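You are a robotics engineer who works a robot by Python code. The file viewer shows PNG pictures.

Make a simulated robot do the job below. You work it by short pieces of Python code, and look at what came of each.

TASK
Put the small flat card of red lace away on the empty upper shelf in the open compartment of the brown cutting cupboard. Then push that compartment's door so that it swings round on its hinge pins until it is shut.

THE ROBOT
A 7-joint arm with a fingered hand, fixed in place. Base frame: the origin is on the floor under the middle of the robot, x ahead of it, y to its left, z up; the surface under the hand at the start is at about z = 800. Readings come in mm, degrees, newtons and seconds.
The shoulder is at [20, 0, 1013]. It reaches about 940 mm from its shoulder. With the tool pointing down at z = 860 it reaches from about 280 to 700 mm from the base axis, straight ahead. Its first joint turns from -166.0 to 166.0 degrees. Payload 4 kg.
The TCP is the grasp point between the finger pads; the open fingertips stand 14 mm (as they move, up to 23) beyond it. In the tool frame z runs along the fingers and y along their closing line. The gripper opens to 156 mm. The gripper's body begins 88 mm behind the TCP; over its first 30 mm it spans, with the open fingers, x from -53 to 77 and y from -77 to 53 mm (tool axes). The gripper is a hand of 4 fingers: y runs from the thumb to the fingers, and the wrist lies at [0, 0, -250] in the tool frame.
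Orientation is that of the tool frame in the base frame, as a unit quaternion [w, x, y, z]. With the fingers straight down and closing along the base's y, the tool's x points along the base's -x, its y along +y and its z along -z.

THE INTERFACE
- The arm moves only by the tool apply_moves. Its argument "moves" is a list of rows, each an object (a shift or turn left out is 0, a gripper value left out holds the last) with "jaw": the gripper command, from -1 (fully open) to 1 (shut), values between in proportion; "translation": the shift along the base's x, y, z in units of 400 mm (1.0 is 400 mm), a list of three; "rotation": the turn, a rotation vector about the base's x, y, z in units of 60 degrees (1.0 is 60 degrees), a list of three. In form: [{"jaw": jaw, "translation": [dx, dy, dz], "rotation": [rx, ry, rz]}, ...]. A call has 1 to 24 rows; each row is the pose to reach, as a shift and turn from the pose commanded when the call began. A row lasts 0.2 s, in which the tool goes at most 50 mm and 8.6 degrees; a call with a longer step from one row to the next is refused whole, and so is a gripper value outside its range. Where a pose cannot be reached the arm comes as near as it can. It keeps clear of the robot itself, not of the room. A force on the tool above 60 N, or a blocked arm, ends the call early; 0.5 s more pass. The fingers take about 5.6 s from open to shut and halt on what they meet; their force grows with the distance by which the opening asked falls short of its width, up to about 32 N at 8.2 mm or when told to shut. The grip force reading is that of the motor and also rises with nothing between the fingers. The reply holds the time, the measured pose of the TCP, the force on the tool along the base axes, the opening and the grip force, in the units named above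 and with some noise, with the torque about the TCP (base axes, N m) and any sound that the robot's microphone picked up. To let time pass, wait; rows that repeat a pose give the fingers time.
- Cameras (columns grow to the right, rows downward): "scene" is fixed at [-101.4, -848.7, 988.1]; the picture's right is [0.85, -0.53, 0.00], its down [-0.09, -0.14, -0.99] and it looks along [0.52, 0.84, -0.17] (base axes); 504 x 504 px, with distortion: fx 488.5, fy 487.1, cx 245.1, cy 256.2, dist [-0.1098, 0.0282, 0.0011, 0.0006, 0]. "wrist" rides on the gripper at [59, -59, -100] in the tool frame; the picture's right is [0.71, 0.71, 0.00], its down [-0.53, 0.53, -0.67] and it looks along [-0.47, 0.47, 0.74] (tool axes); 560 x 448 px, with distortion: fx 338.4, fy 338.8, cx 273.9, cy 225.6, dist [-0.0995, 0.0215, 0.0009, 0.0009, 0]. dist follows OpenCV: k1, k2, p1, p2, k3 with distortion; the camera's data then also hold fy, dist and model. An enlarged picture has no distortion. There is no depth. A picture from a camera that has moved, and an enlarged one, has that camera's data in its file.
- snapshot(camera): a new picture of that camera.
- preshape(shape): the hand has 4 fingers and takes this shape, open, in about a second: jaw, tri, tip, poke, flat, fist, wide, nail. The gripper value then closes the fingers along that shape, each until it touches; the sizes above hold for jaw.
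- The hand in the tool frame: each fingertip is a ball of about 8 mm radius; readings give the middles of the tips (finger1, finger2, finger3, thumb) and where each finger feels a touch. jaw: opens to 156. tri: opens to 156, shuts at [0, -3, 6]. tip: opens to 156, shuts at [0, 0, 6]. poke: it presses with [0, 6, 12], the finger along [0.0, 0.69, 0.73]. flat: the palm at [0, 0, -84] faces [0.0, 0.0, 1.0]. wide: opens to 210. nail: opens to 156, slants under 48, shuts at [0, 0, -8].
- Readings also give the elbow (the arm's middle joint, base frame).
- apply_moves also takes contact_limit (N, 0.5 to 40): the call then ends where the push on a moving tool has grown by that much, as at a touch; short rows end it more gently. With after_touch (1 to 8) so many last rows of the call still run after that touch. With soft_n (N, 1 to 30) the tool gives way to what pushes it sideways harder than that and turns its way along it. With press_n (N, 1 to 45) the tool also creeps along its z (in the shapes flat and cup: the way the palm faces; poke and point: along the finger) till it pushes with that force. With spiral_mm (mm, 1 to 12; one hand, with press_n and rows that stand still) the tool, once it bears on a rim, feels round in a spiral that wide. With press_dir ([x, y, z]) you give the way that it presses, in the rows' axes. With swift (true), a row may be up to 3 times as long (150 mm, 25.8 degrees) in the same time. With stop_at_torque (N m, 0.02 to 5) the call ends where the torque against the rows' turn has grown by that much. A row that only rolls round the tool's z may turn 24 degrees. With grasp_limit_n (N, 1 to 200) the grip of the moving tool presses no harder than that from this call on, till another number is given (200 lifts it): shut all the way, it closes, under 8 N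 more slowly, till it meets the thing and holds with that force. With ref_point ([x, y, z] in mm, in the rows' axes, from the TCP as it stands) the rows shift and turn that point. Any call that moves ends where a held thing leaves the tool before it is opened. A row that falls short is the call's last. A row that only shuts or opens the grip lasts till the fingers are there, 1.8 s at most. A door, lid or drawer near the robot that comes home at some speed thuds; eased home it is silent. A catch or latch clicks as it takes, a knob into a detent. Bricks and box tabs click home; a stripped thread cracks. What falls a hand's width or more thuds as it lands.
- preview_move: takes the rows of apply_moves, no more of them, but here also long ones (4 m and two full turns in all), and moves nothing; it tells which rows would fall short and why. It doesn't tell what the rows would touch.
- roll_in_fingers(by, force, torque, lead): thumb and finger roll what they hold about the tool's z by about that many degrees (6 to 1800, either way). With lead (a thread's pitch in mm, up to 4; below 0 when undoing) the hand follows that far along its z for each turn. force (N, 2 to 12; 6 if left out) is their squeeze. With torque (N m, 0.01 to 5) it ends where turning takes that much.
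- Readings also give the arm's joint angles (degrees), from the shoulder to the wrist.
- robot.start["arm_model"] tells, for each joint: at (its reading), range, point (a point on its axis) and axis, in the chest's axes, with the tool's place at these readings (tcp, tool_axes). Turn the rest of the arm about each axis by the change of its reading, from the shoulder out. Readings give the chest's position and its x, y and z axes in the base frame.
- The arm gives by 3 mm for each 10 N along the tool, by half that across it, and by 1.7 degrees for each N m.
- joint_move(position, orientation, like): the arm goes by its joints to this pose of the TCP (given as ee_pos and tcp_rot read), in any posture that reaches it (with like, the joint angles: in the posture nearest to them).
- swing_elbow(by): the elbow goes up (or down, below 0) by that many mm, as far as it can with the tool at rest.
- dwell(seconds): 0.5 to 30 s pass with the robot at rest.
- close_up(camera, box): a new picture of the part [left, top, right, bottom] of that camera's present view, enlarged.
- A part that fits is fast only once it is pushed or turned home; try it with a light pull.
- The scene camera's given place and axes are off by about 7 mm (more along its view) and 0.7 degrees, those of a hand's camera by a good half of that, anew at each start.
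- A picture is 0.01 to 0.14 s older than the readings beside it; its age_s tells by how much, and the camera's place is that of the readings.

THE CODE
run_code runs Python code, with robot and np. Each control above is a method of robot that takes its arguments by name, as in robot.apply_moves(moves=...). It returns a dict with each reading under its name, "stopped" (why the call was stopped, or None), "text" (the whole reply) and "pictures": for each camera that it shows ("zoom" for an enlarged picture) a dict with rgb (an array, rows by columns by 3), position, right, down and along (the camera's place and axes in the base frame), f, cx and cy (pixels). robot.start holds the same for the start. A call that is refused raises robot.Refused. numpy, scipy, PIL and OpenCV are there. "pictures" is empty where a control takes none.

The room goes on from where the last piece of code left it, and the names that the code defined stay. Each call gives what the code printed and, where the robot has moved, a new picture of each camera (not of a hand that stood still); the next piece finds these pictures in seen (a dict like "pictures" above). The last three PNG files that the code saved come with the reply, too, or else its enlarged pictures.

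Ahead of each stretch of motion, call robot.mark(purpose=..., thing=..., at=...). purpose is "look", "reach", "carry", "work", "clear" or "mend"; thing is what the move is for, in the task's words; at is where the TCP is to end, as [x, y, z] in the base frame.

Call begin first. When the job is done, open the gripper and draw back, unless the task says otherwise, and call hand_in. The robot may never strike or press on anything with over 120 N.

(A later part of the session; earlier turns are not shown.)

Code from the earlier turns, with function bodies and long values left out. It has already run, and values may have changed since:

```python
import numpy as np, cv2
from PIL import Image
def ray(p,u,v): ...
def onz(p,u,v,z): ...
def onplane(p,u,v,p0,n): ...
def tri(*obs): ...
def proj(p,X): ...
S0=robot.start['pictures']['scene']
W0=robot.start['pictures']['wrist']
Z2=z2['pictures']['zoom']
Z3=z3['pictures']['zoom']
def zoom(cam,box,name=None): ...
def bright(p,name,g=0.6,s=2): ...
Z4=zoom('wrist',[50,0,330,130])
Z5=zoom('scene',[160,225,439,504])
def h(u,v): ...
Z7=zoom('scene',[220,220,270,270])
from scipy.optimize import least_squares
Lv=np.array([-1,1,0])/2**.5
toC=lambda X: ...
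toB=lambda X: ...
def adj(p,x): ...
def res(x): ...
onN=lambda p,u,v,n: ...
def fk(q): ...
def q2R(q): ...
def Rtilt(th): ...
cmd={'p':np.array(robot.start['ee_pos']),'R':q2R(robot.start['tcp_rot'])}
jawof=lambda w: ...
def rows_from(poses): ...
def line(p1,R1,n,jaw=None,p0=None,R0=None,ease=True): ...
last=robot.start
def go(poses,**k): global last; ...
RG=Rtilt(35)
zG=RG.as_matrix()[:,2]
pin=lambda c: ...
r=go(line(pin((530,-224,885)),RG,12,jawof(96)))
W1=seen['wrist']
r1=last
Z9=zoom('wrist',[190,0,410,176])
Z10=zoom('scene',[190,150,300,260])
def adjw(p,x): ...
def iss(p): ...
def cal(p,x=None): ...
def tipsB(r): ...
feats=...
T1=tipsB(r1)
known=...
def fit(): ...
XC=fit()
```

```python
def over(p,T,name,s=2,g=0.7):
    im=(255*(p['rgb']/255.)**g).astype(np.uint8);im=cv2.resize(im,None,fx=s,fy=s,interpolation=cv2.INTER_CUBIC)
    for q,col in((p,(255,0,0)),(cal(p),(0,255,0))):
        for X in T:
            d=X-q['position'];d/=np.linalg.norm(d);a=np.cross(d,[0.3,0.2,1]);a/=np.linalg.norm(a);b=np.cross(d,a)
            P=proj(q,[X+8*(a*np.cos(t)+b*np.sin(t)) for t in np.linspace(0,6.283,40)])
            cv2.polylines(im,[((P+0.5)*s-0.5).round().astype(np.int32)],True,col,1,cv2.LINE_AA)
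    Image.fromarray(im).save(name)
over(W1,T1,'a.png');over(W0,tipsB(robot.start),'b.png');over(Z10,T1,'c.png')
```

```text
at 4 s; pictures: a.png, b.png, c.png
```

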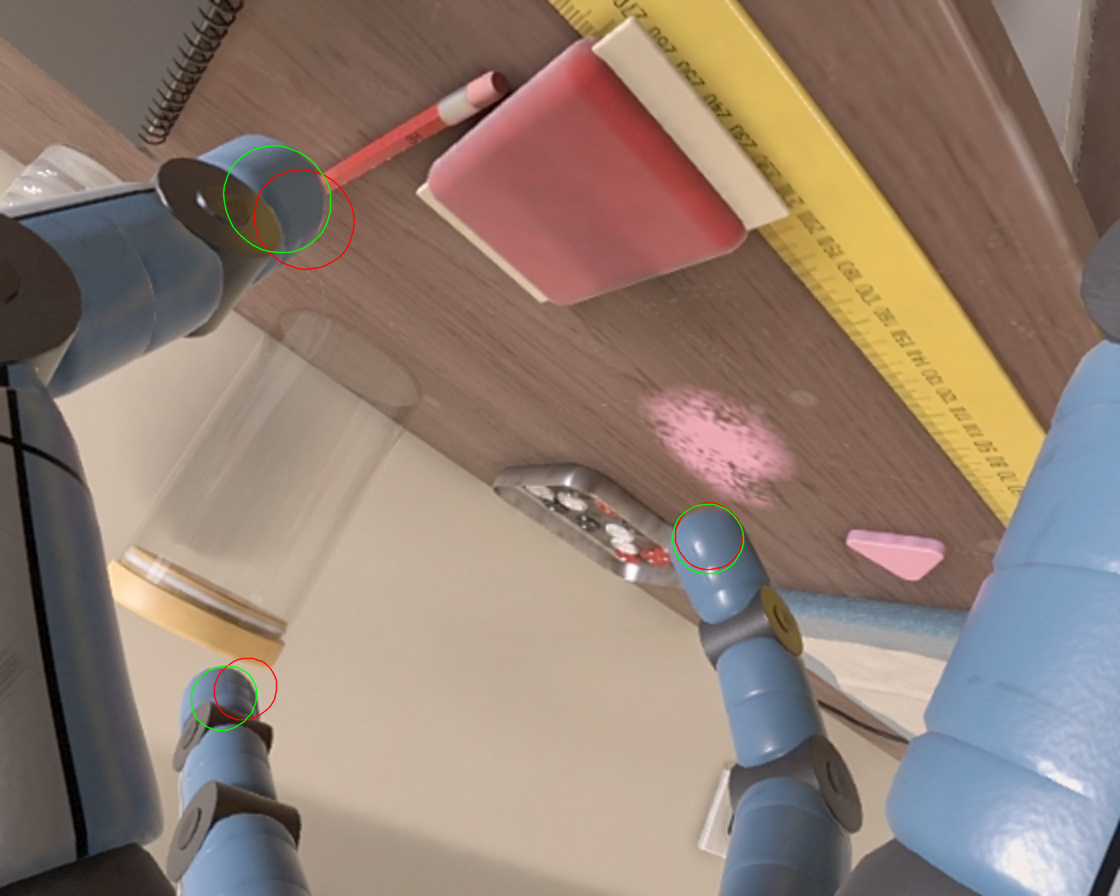

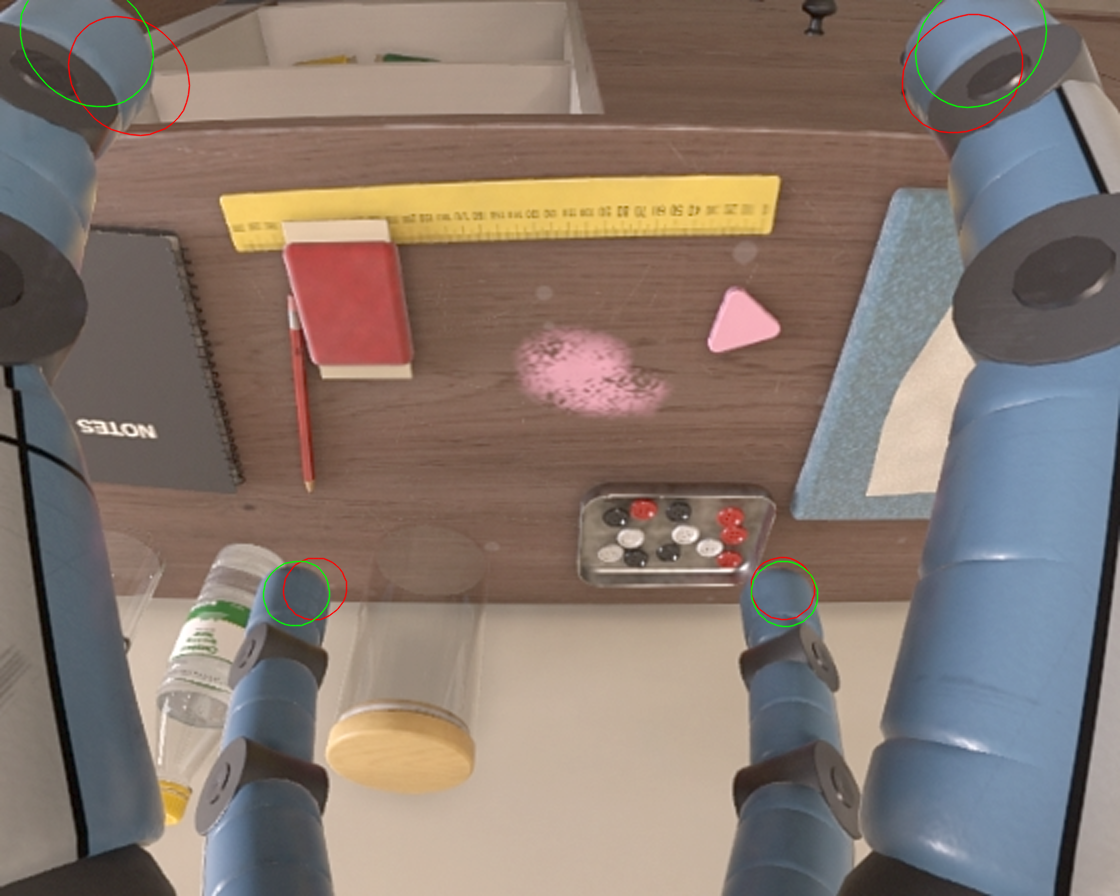

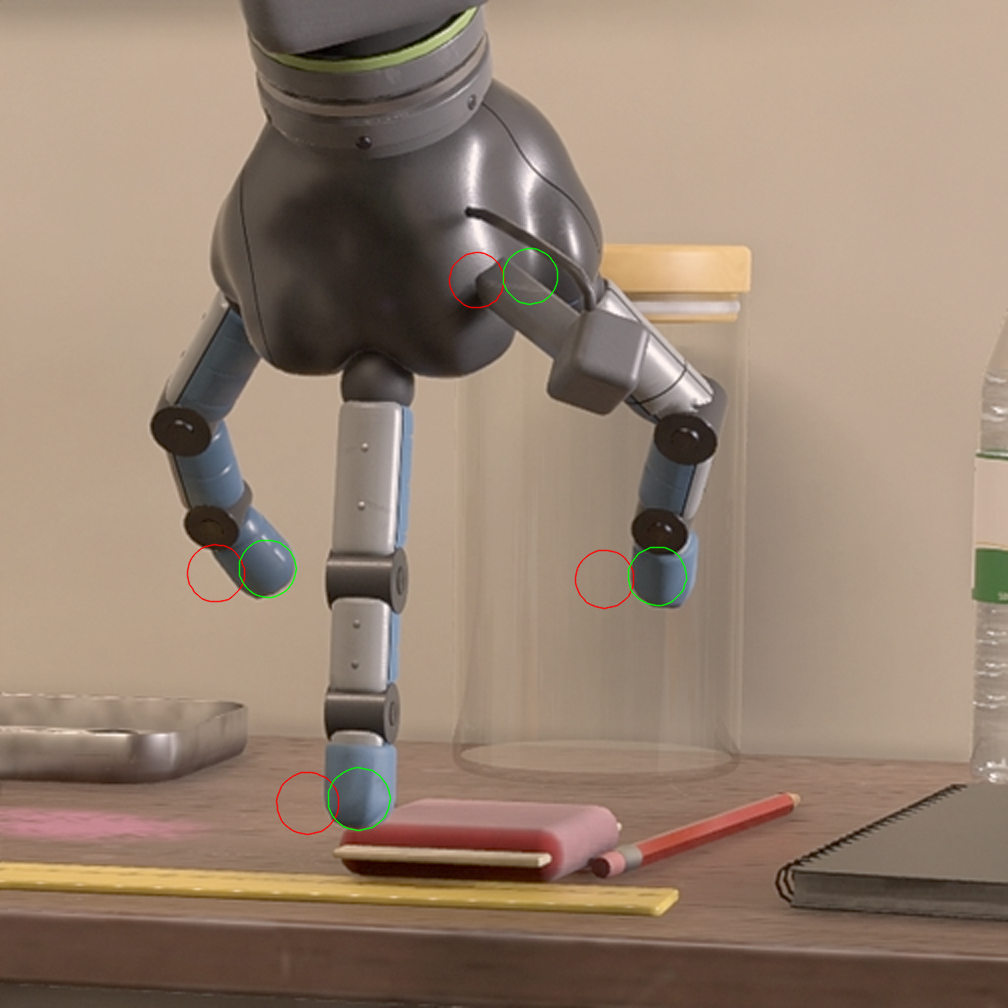

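```python
cW1=cal(W1);cZ10=cal(Z10)
print('edge',[toC(onz(cW1,*h(*uv),800)) for uv in [(945,10),(1040,230)]],[toC(onz(cal(Z4),*h(*uv),800)) for uv in [(100,319),(1100,323)]],[toC(onz(cal(Z4),*h(*uv),781)) for uv in [(200,294),(900,298)]],[toC(onz(cW1,*h(*uv),781)) for uv in [(992,5),(1095,220)]])
for uv in [(358,797),(360,712),(366,578),(378,385)]: print('finger',toC(onplane(cZ10,*h(*uv),Lv*-223.1,Lv)))
# distance of the wrist-view outline rays from straight finger models
R1=q2R(r1['tcp_rot']);p1=np.array(r1['ee_pos'])
for base in [(30,-88),(36,-88),(42,-88),(46,-88)]:
    b=p1+R1.apply([base[0],0,base[1]]);d0=T1[0]-b;d0/=np.linalg.norm(d0);o=[]
    for uv in [(897,800),(995,565),(1043,440),(1083,270)]:
        oo,d=ray(cW1,*h(*uv));n=np.cross(d,d0);n/=np.linalg.norm(n);o.append(np.dot(oo-b,n))
    print(base,np.array(o),toC(b))
print('ruler edge',[toC(onz(cal(Z9),*h(*uv),802.5)) for uv in [(415,3),(512,115),(930,595),(1115,808)]])
```

```text
edge [array([ 470.61, -212.1 ,  800.  ]), array([ 473.55, -152.65,  800.  ])] [array([ 470.14, -322.12,  800.  ]), array([470.08, -46.97, 800.  ])] [array([ 468.63, -302.07,  781.  ]), array([ 468.88, -102.17,  781.  ])] [array([ 468.91, -199.68,  781.  ]), array([ 467.99, -134.79,  781.  ])]
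finger [ 421.36 -223.1   841.16]
finger [ 423.43 -223.1   862.9 ]
finger [ 429.42 -223.1   896.84]
finger [ 441.33 -223.1   945.62]
(30, -88) [-1.42 -2.51 -3.12 -5.53] [ 448.74 -222.8   951.33]
(36, -88) [-4.72 -5.17 -5.4  -7.23] [ 443.83 -222.79  947.89]
(42, -88) [-8.29 -8.07 -7.9  -9.1 ] [ 438.91 -222.78  944.46]
(46, -88) [-10.83 -10.15  -9.7  -10.46] [ 435.63 -222.77  942.16]
ruler edge [array([ 538.16, -263.49,  802.5 ]), array([ 537.73, -250.52,  802.5 ]), array([ 535.18, -181.23,  802.5 ]), array([ 533.76, -140.93,  802.5 ])]
at 4 s; pictures: none, as the robot has not moved
```

```python
pin=lambda c:toB(c)-6.5*zG
r=go(line(pin((549,-220,832)),RG,5))
if not r['stopped']: r=go(line(pin((551,-220,810.5)),RG,5,ease=False),contact_limit=4)
print(toC(tipsB(r)))
Z11=zoom('wrist',[80,40,420,312]);bright(Z11,'a.png',0.7)
Z12=zoom('scene',[205,195,290,280]);bright(Z12,'b.png',0.7)
```

```text
clock: 5.5
ee_pos: [542.5, 228.8, 837.1]
tcp_rot: [0.277, -0.366, 0.881, 0.115]
ft_force: [-0.2, 1.0, 0.0]
moment: [0.0, 0.0, 0.01]
grip_width: 96.9
grip_force: 0.1
shape: tip
fingertips: [[115.1, -0.2, -12.4], [-0.2, 55.9, 6.8], [-114.2, -0.3, -10.2], [-0.1, -56.1, 6.4]]
joint angles: [42.7, 64.4, 79.6, 113.7, 92.4, -39.4, 120.8]
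elbow: [264.2, -172.6, 1148.0]
joints allow a turn about the tool's z of: [50.0, -290.0]
chest position: [0.1, -0.2, 1013.1]
chest axes: [[1.0, 0.0, 0.0], [0.0, 1.0, 0.0], [0.0, 0.0, 1.0]]
C: [ 545.39 -221.82  837.1 ] cmd [ 545.27 -220.    837.32] elbow [  64.77 -308.86 1148.  ]
clock: 7.1
ee_pos: [543.5, 232.0, 816.2]
tcp_rot: [0.278, -0.366, 0.881, 0.114]
ft_force: [0.7, 0.1, 0.4]
moment: [-0.01, -0.02, -0.03]
grip_width: 96.9
grip_force: 0.0
shape: tip
fingertips: [[115.1, -0.2, -12.4], [-0.2, 55.9, 6.8], [-114.2, -0.3, -10.2], [-0.1, -56.1, 6.4]]
joint angles: [41.3, 66.1, 77.1, 113.5, 88.7, -38.2, 122.8]
elbow: [272.3, -173.5, 1137.7]
joints allow a turn about the tool's z of: [50.0, -290.0]
chest position: [0.1, -0.2, 1013.1]
chest axes: [[1.0, 0.0, 0.0], [0.0, 1.0, 0.0], [0.0, 0.0, 1.0]]
C: [ 548.36 -220.26  816.2 ] cmd [ 547.27 -220.    815.82] elbow [  69.86 -315.23 1137.7 ]
[[ 446.93 -220.74  760.4 ]
 [ 552.35 -164.37  810.6 ]
 [ 636.1  -220.26  890.  ]
 [ 552.18 -276.37  811.16]]
at 7 s; pictures: scene, wrist, a.png, b.png
```

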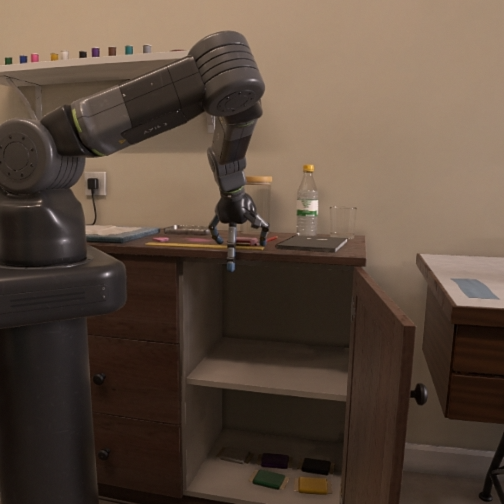

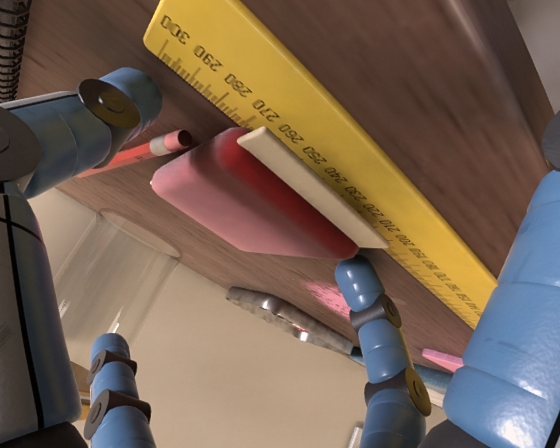

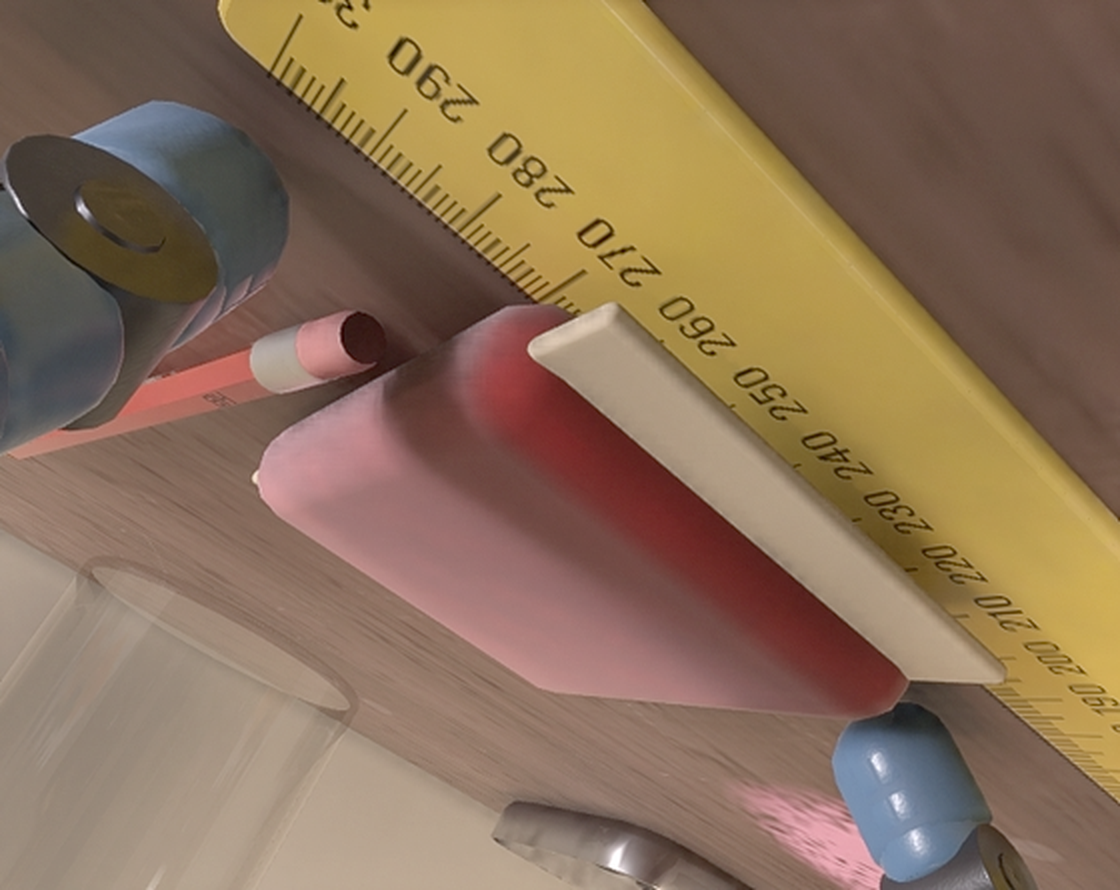

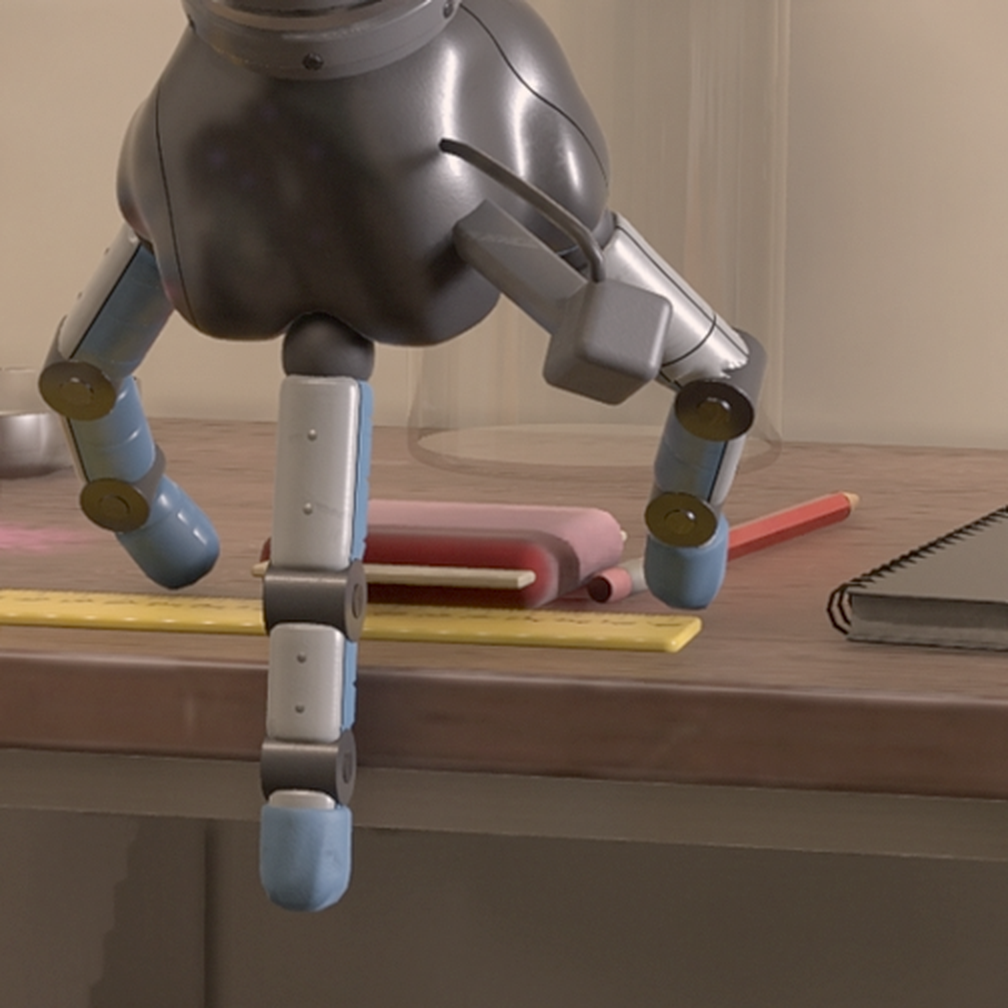

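```python
r2=last
feats['FR'].append((Z11,*h(612,307)));feats['FL'].append((Z11,*h(1003,682)));feats['BR'].append((Z11,*h(251,480)));feats['eraser'].append((Z11,*h(362,337)))
XC=fit()
print(toC(tipsB(r2)))
```

```text
[-0.07  5.35 -2.43 -0.2  -0.45  0.58  1.86  0.66  7.9   0.27  0.09 -0.31] 13.135798776785734
FR [ 515.77 -249.38  813.85]
FL [ 516.05 -190.59  813.74]
BR [ 624.49 -249.38  810.01]
BL [ 624.86 -190.66  809.42]
eraser [ 564.81 -256.42  805.97]
rulerFR [ 503.98 -285.78  802.95]
rulerBR [ 537.99 -284.95  803.57]
ptip [ 736.02 -285.03  804.91]
shelf [510.19 -81.31 434.58]
yellow [ 561.26 -378.86  101.52]
green [ 561.51 -350.27  101.89]
[[ 446.93 -220.74  760.4 ]
 [ 552.35 -164.37  810.6 ]
 [ 636.1  -220.26  890.  ]
 [ 552.18 -276.37  811.16]]
at 7 s; pictures: none, as the robot has not moved
```

```python
r=go([(cmd['p'],RG,1.0)],grasp_limit_n=16)
Z13=zoom('wrist',[80,40,420,312]);bright(Z13,'a.png',0.7)
Z14=zoom('scene',[205,195,290,280]);bright(Z14,'b.png',0.7)
```

```text
clock: 9.3
ee_pos: [543.5, 232.1, 816.0]
tcp_rot: [0.277, -0.366, 0.881, 0.115]
ft_force: [0.1, 0.6, 0.4]
mean force: [-0.06, -0.06, -0.08]
moment: [0.01, -0.02, -0.01]
grip_width: 60.5
grip_force: 16.0
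shape: tip
fingertips: [[104.4, 0.4, -2.5], [0.1, 39.0, 6.2], [-103.8, 0.3, -3.1], [-0.1, -37.0, 5.4]]
touch: [-, [0.1, 34.1, 6.4], -, [-0.8, -32.0, 5.6]]
joint angles: [41.3, 66.1, 77.1, 113.5, 88.7, -38.1, 122.8]
elbow: [270.1, -173.4, 1135.7]
joints allow a turn about the tool's z of: [50.0, -290.0]
chest position: [0.1, -0.2, 1013.1]
chest axes: [[1.0, 0.0, 0.0], [0.0, 1.0, 0.0], [0.0, 0.0, 1.0]]
C: [ 548.43 -220.19  816.  ] cmd [ 547.27 -220.    815.82] elbow [  68.38 -313.6  1135.7 ]
at 9 s; pictures: scene, wrist, a.png, b.png
```

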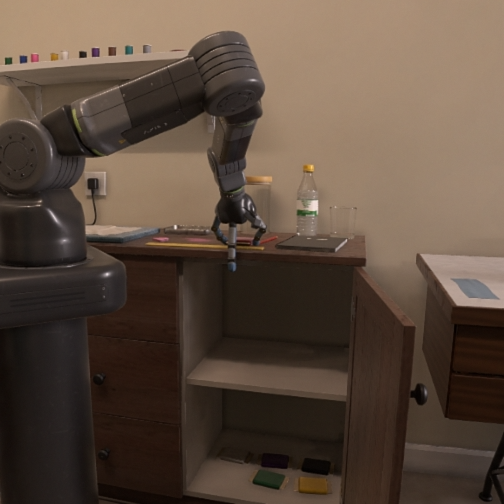

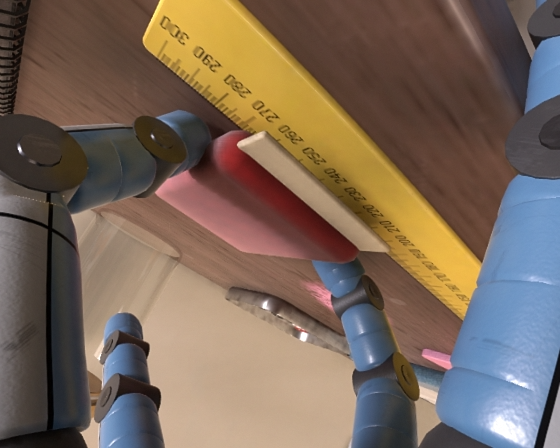

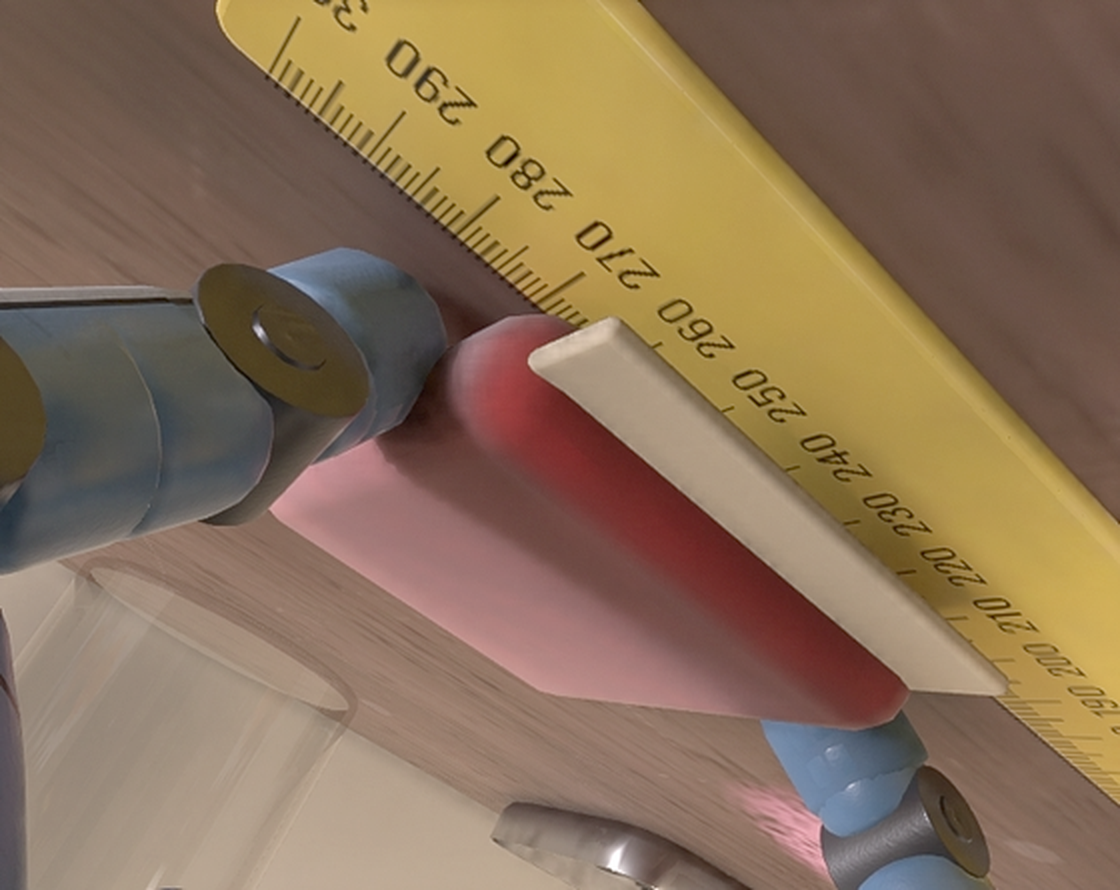

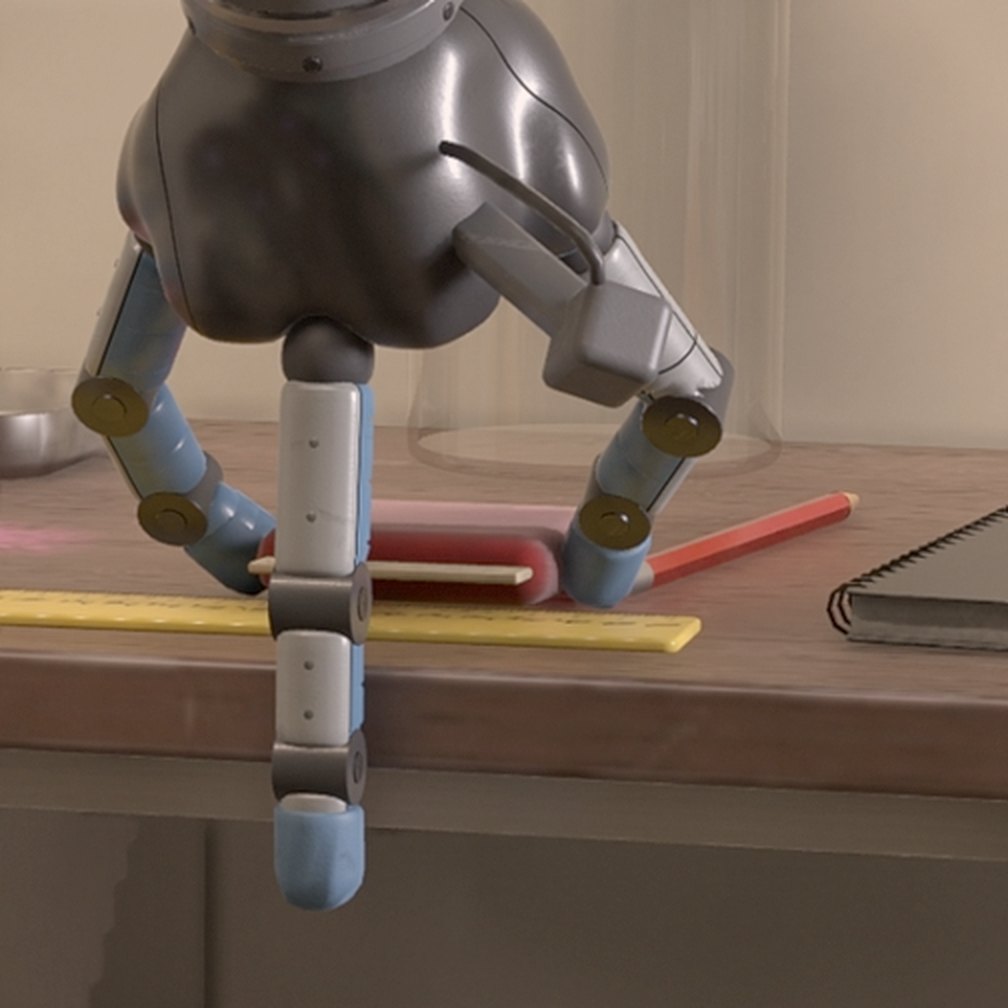

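```python
robot.mark(purpose='carry',thing='small flat card of red lace',at=[float(v) for v in pin((580,-280,445)).round()])
r=go(line(pin((527,-220,855)),RG,5))
Z15=zoom('wrist',[80,40,420,312]);bright(Z15,'a.png',0.7)
Z16=zoom('scene',[195,175,300,280]);bright(Z16,'b.png',0.7)
```

```text
clock: 10.8
ee_pos: [526.1, 215.4, 860.1]
tcp_rot: [0.278, -0.366, 0.881, 0.114]
ft_force: [-0.6, 0.2, -0.4]
moment: [-0.02, -0.03, -0.02]
grip_width: 60.5
grip_force: 16.2
shape: tip
fingertips: [[90.7, -0.1, 5.0], [0.1, 39.0, 6.2], [-90.2, -0.4, 5.3], [-0.1, -37.0, 5.4]]
touch: [-, [-0.1, 34.0, 5.8], -, [1.0, -31.8, 5.7]]
joint angles: [47.7, 62.3, 83.8, 117.3, 95.7, -40.6, 119.2]
elbow: [242.9, -190.6, 1163.3]
joints allow a turn about the tool's z of: [100.0, -290.0]
chest position: [0.1, -0.2, 1013.1]
chest axes: [[1.0, 0.0, 0.0], [0.0, 1.0, 0.0], [0.0, 0.0, 1.0]]
C: [ 524.32 -219.7   860.1 ] cmd [ 523.27 -220.    860.32] elbow [  36.98 -306.53 1163.3 ]
at 11 s; pictures: scene, wrist, a.png, b.png
```

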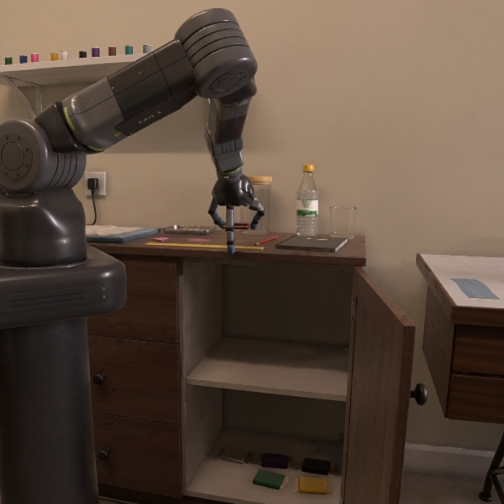

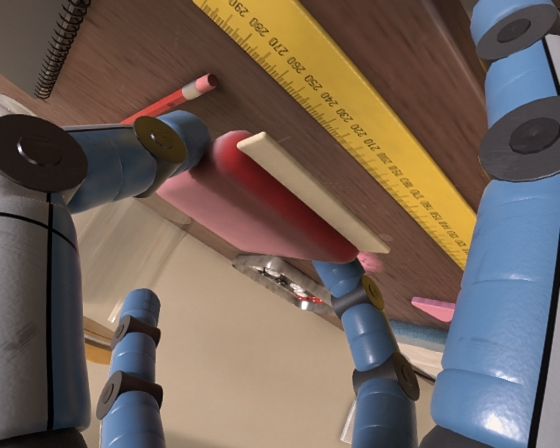

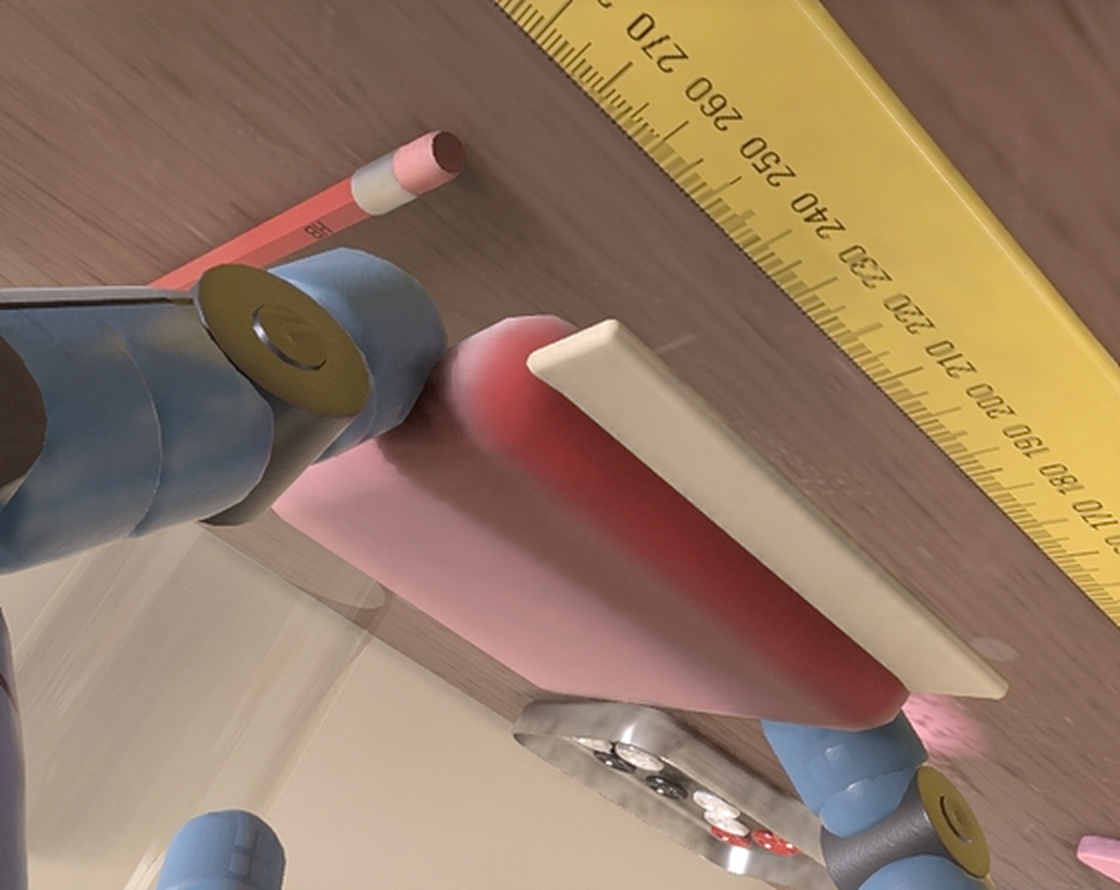

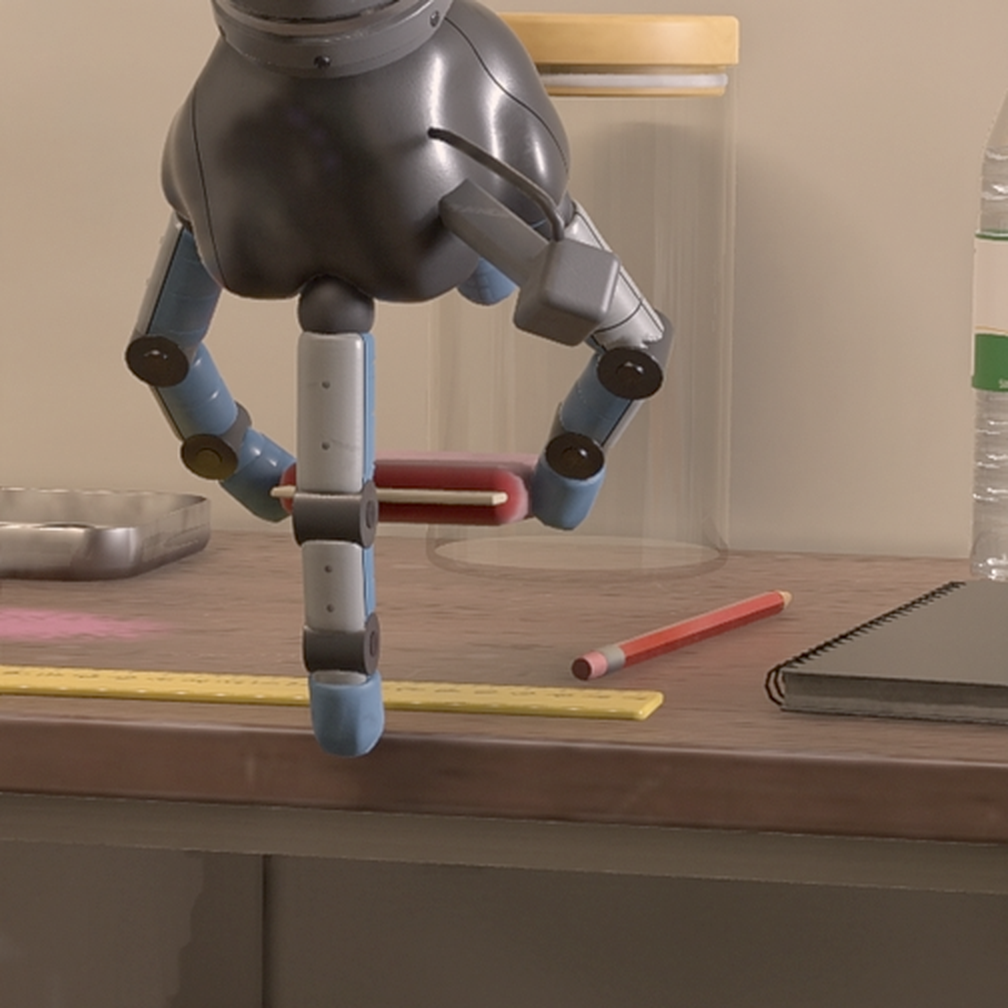

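```python
from scipy.interpolate import BSpline
def bsp(ctrl,n,k=2,ease=0.45):
    ctrl=np.array(ctrl,float);m=len(ctrl);k=min(k,m-1)
    t=np.r_[[0]*k,np.linspace(0,1,m-k+1),[1]*k];P=BSpline(t,ctrl,k)(np.linspace(0,1,600))
    s=np.r_[0,np.cumsum(np.linalg.norm(np.diff(P[:,:3],axis=0),axis=1))]
    w=np.ones(n);w[0]=w[-1]=ease;w[1]=w[-2]=(1+ease)/2+0.1
    u=np.cumsum(w)/w.sum()*s[-1]
    return np.array([np.interp(u,s,P[:,i]) for i in range(P.shape[1])]).T
path=bsp([(527,-220,855),(362,-238,868),(360,-262,680),(450,-280,560),(540,-280,500)],19)
print(path,np.linalg.norm(np.diff(path,axis=0),axis=1).max())
# clearance of card end, upper finger and palm from the top slab
for nm,off,rad in [('card',(73,0),10),('finger',(74,52),9),('knuckle',(25,85),10),('palm',(-25,125),15),('wrist',(-147,210),55)]:
    dd=[np.hypot(max(468-(c[0]+off[0]),0),max(c[2]+off[1]-802,0,762-(c[2]+off[1])))-rad for c in path];print(nm,min(dd))
poses=[(pin(c),RG) for c in path]
pv=robot.preview_move(moves=rows_from(poses));print(pv['text'])
if 'every row' in pv['text']:
    r=go(poses);r3=r
    print(toC(fk(r['joint angles'])[0]))
```

```text
[[ 512.79 -221.57  855.94]
 [ 486.72 -224.6   856.57]
 [ 455.2  -228.57  854.86]
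 [ 424.23 -232.97  849.14]
 [ 395.32 -237.94  837.06]
 [ 372.66 -243.34  815.73]
 [ 361.92 -248.32  786.46]
 [ 361.28 -252.45  754.95]
 [ 364.12 -256.55  723.53]
 [ 370.36 -260.69  692.61]
 [ 380.54 -264.81  662.76]
 [ 394.97 -268.82  634.71]
 [ 413.51 -272.56  609.14]
 [ 434.6  -275.43  585.49]
 [ 457.44 -277.49  563.42]
 [ 481.59 -278.86  542.74]
 [ 506.77 -279.66  523.28]
 [ 528.14 -279.96  508.04]
 [ 540.   -280.    500.  ]] 31.826971426756337
card 16.219529684837703
finger 20.342511145618868
knuckle 53.99167447791409
palm 62.86732783484128
wrist 36.2633551870629
every row is in reach
fingertips at the last pose, as now bent (base frame): [[528.0, 131.0, 449.0], [553.0, 211.0, 501.0], [632.0, 236.0, 553.0], [607.0, 158.0, 501.0]]
clock: 15.1
ee_pos: [578.7, 181.4, 504.8]
tcp_rot: [0.277, -0.366, 0.881, 0.115]
ft_force: [1.0, -0.2, 0.1]
moment: [-0.01, -0.02, 0.06]
grip_width: 60.5
grip_force: 15.8
shape: tip
fingertips: [[90.7, -0.1, 5.0], [0.1, 39.0, 6.2], [-90.2, -0.4, 5.3], [-0.1, -37.0, 5.4]]
touch: [-, [-0.2, 34.2, 5.0], -, [-0.7, -31.6, 6.4]]
joint angles: [36.6, 104.6, 57.8, 86.5, 57.0, -24.9, 117.3]
elbow: [286.9, -158.4, 910.1]
joints allow a turn about the tool's z of: [70.0, -360.0]
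chest position: [0.1, -0.2, 1013.1]
chest axes: [[1.0, 0.0, 0.0], [0.0, 1.0, 0.0], [0.0, 0.0, 1.0]]
C: [ 537.47 -280.93  504.8 ] cmd [ 536.27 -280.    505.32] elbow [  90.86 -314.87  910.1 ]
[[  14.14  -14.14  848.3 ]
 [  14.14  -14.14 1013.  ]
 [  27.98 -107.67  988.42]
 [  90.68 -316.4   911.75]
 [ 190.18 -329.53  841.69]
 [ 394.41 -280.63  710.41]
 [ 434.43 -280.38  652.98]
 [ 537.51 -279.75  505.05]]
at 15 s; pictures: scene, wrist
```

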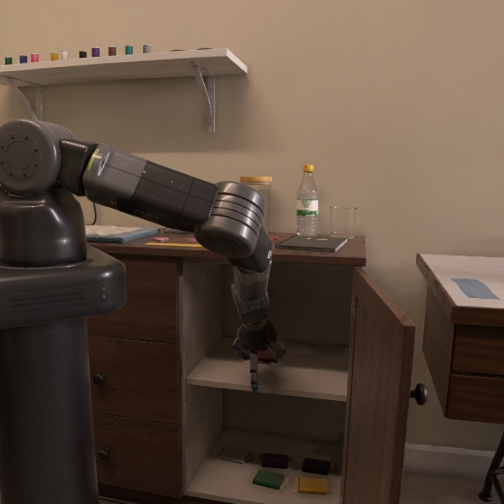

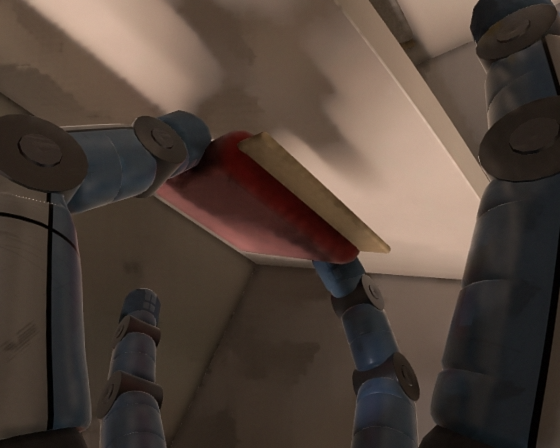

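```python
W3=seen['wrist'];bright(W3,'a.png',0.55)
Z17=zoom('scene',[180,290,350,460]);bright(Z17,'b.png',0.55)
def linefit(obs):
    # line along L: unknown N,Z
    A=[];b=[]
    for p,u,v in obs:
        o,d=ray(cal(p),u,v);o=toC(o);d=toC(d);n=np.array([d[2],-d[0]]);n/=np.linalg.norm(n);A.append(n);b.append(n@o[[0,2]])
    x=np.linalg.lstsq(np.array(A),np.array(b),rcond=None)[0];return x,np.array(A)@x-b
print(linefit([(W3,340,6),(W3,476,199),(Z4,*h(400,193)),(Z4,*h(900,196)),(Z5,*h(103,539)),(Z5,*h(660,602))]))
print(linefit([(W3,340,6),(W3,476,199),(Z4,*h(400,193)),(Z4,*h(900,196))]))
print(toC(tri((cal(W3),254,264),(cal(Z5),*h(228,391)))[0]))
```

```text
(array([511.95, 434.57]), array([ 1.8 ,  2.86, -1.48, -1.53, -0.81, -1.4 ]))
(array([508.61, 443.87]), array([-0.5 ,  0.49,  0.03, -0.02]))
[882.26 -74.88 432.  ]
at 15 s; pictures: a.png, b.png
```

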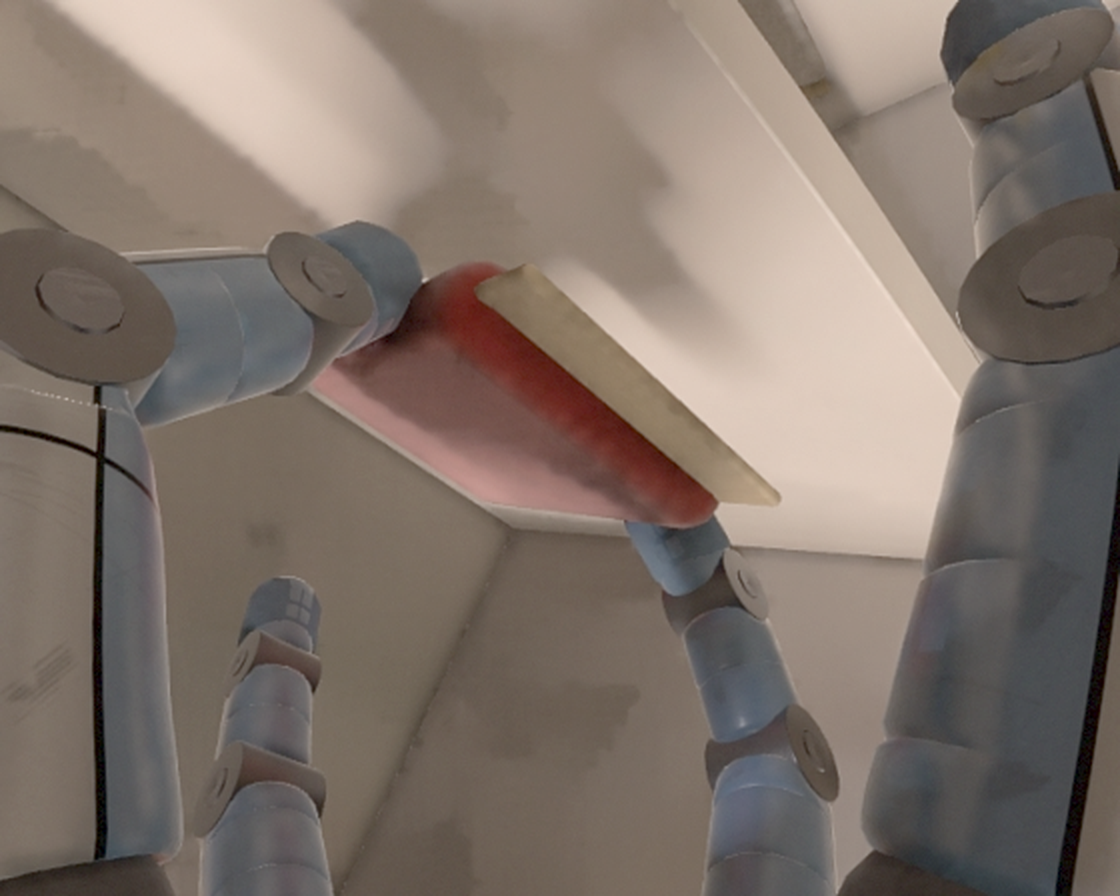

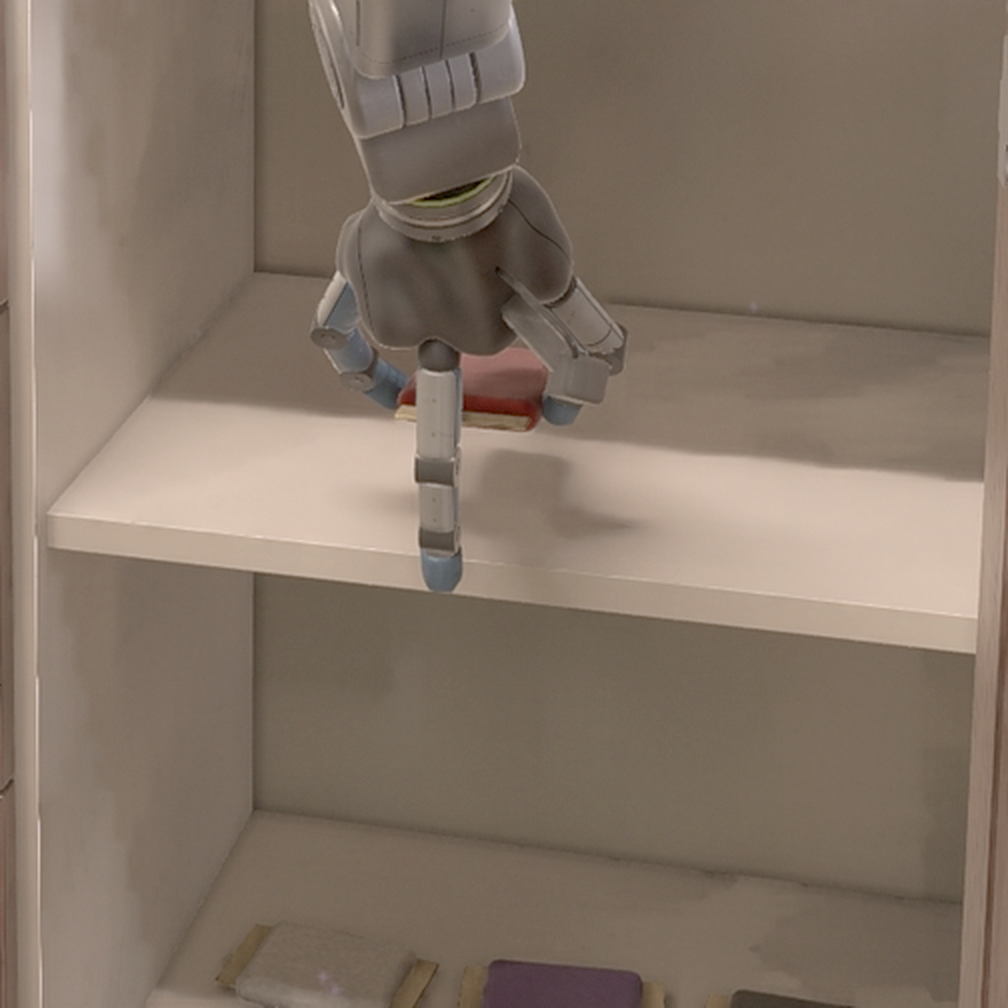

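```python
RP=Rtilt(37.3);zP=RP.as_matrix()[:,2];pinP=lambda c:toB(c)-6*zP
r=go(line(pinP((566,-280,463)),RP,4))
if not r['stopped']: r=go(line(pinP((571,-280,437)),RP,10,ease=False),contact_limit=2.5)
print(toC(tipsB(r)))
Z18=zoom('wrist',[80,0,500,336]);bright(Z18,'a.png',0.55)
Z19=zoom('scene',[215,325,305,415]);bright(Z19,'b.png',0.55)
```

```text
clock: 16.4
ee_pos: [597.2, 199.8, 466.5]
tcp_rot: [0.295, -0.36, 0.876, 0.124]
ft_force: [0.2, 0.6, -0.9]
moment: [-0.01, 0.0, 0.01]
grip_width: 60.5
grip_force: 15.9
shape: tip
fingertips: [[90.7, -0.1, 5.0], [0.1, 39.0, 6.2], [-90.2, -0.4, 5.3], [-0.1, -37.0, 5.4]]
touch: [-, [-0.6, 34.4, 6.0], -, [0.2, -31.2, 6.2]]
joint angles: [28.4, 106.3, 52.9, 75.7, 54.6, -15.5, 124.2]
elbow: [302.6, -120.3, 897.6]
joints allow a turn about the tool's z of: [70.0, -360.0]
chest position: [0.1, -0.2, 1013.1]
chest axes: [[1.0, 0.0, 0.0], [0.0, 1.0, 0.0], [0.0, 0.0, 1.0]]
C: [ 563.56 -281.    466.5 ] cmd [ 562.36 -280.    467.77] elbow [ 128.91 -299.04  897.6 ]
clock: 18.9
ee_pos: [599.7, 203.1, 448.8]
tcp_rot: [0.296, -0.361, 0.876, 0.124]
ft_force: [0.0, -0.4, 0.4]
moment: [-0.03, -0.02, 0.0]
grip_width: 60.4
grip_force: 15.9
shape: tip
fingertips: [[90.7, -0.1, 5.0], [0.1, 39.0, 6.2], [-90.2, -0.4, 5.3], [-0.1, -37.0, 5.4]]
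touch: [-, [-0.2, 33.6, 5.7], -, [-0.6, -32.2, 5.7]]
joint angles: [26.0, 108.4, 52.3, 71.3, 55.7, -13.7, 123.2]
elbow: [302.3, -103.8, 889.7]
joints allow a turn about the tool's z of: [70.0, -360.0]
chest position: [0.1, -0.2, 1013.1]
chest axes: [[1.0, 0.0, 0.0], [0.0, 1.0, 0.0], [0.0, 0.0, 1.0]]
stopped in row 10: the force on the tool changed by as much as was asked; the commanded pose now lies on the row's line, as far along as the tool got
C: [ 567.67 -280.44  448.8 ] cmd [ 567.67 -280.44  448.8 ] elbow [ 140.36 -287.16  889.7 ]
[[ 498.67 -280.16  389.71]
 [ 571.45 -241.43  443.95]
 [ 642.52 -281.2   499.4 ]
 [ 570.94 -317.43  444.44]]
at 19 s; pictures: scene, wrist, a.png, b.png
```

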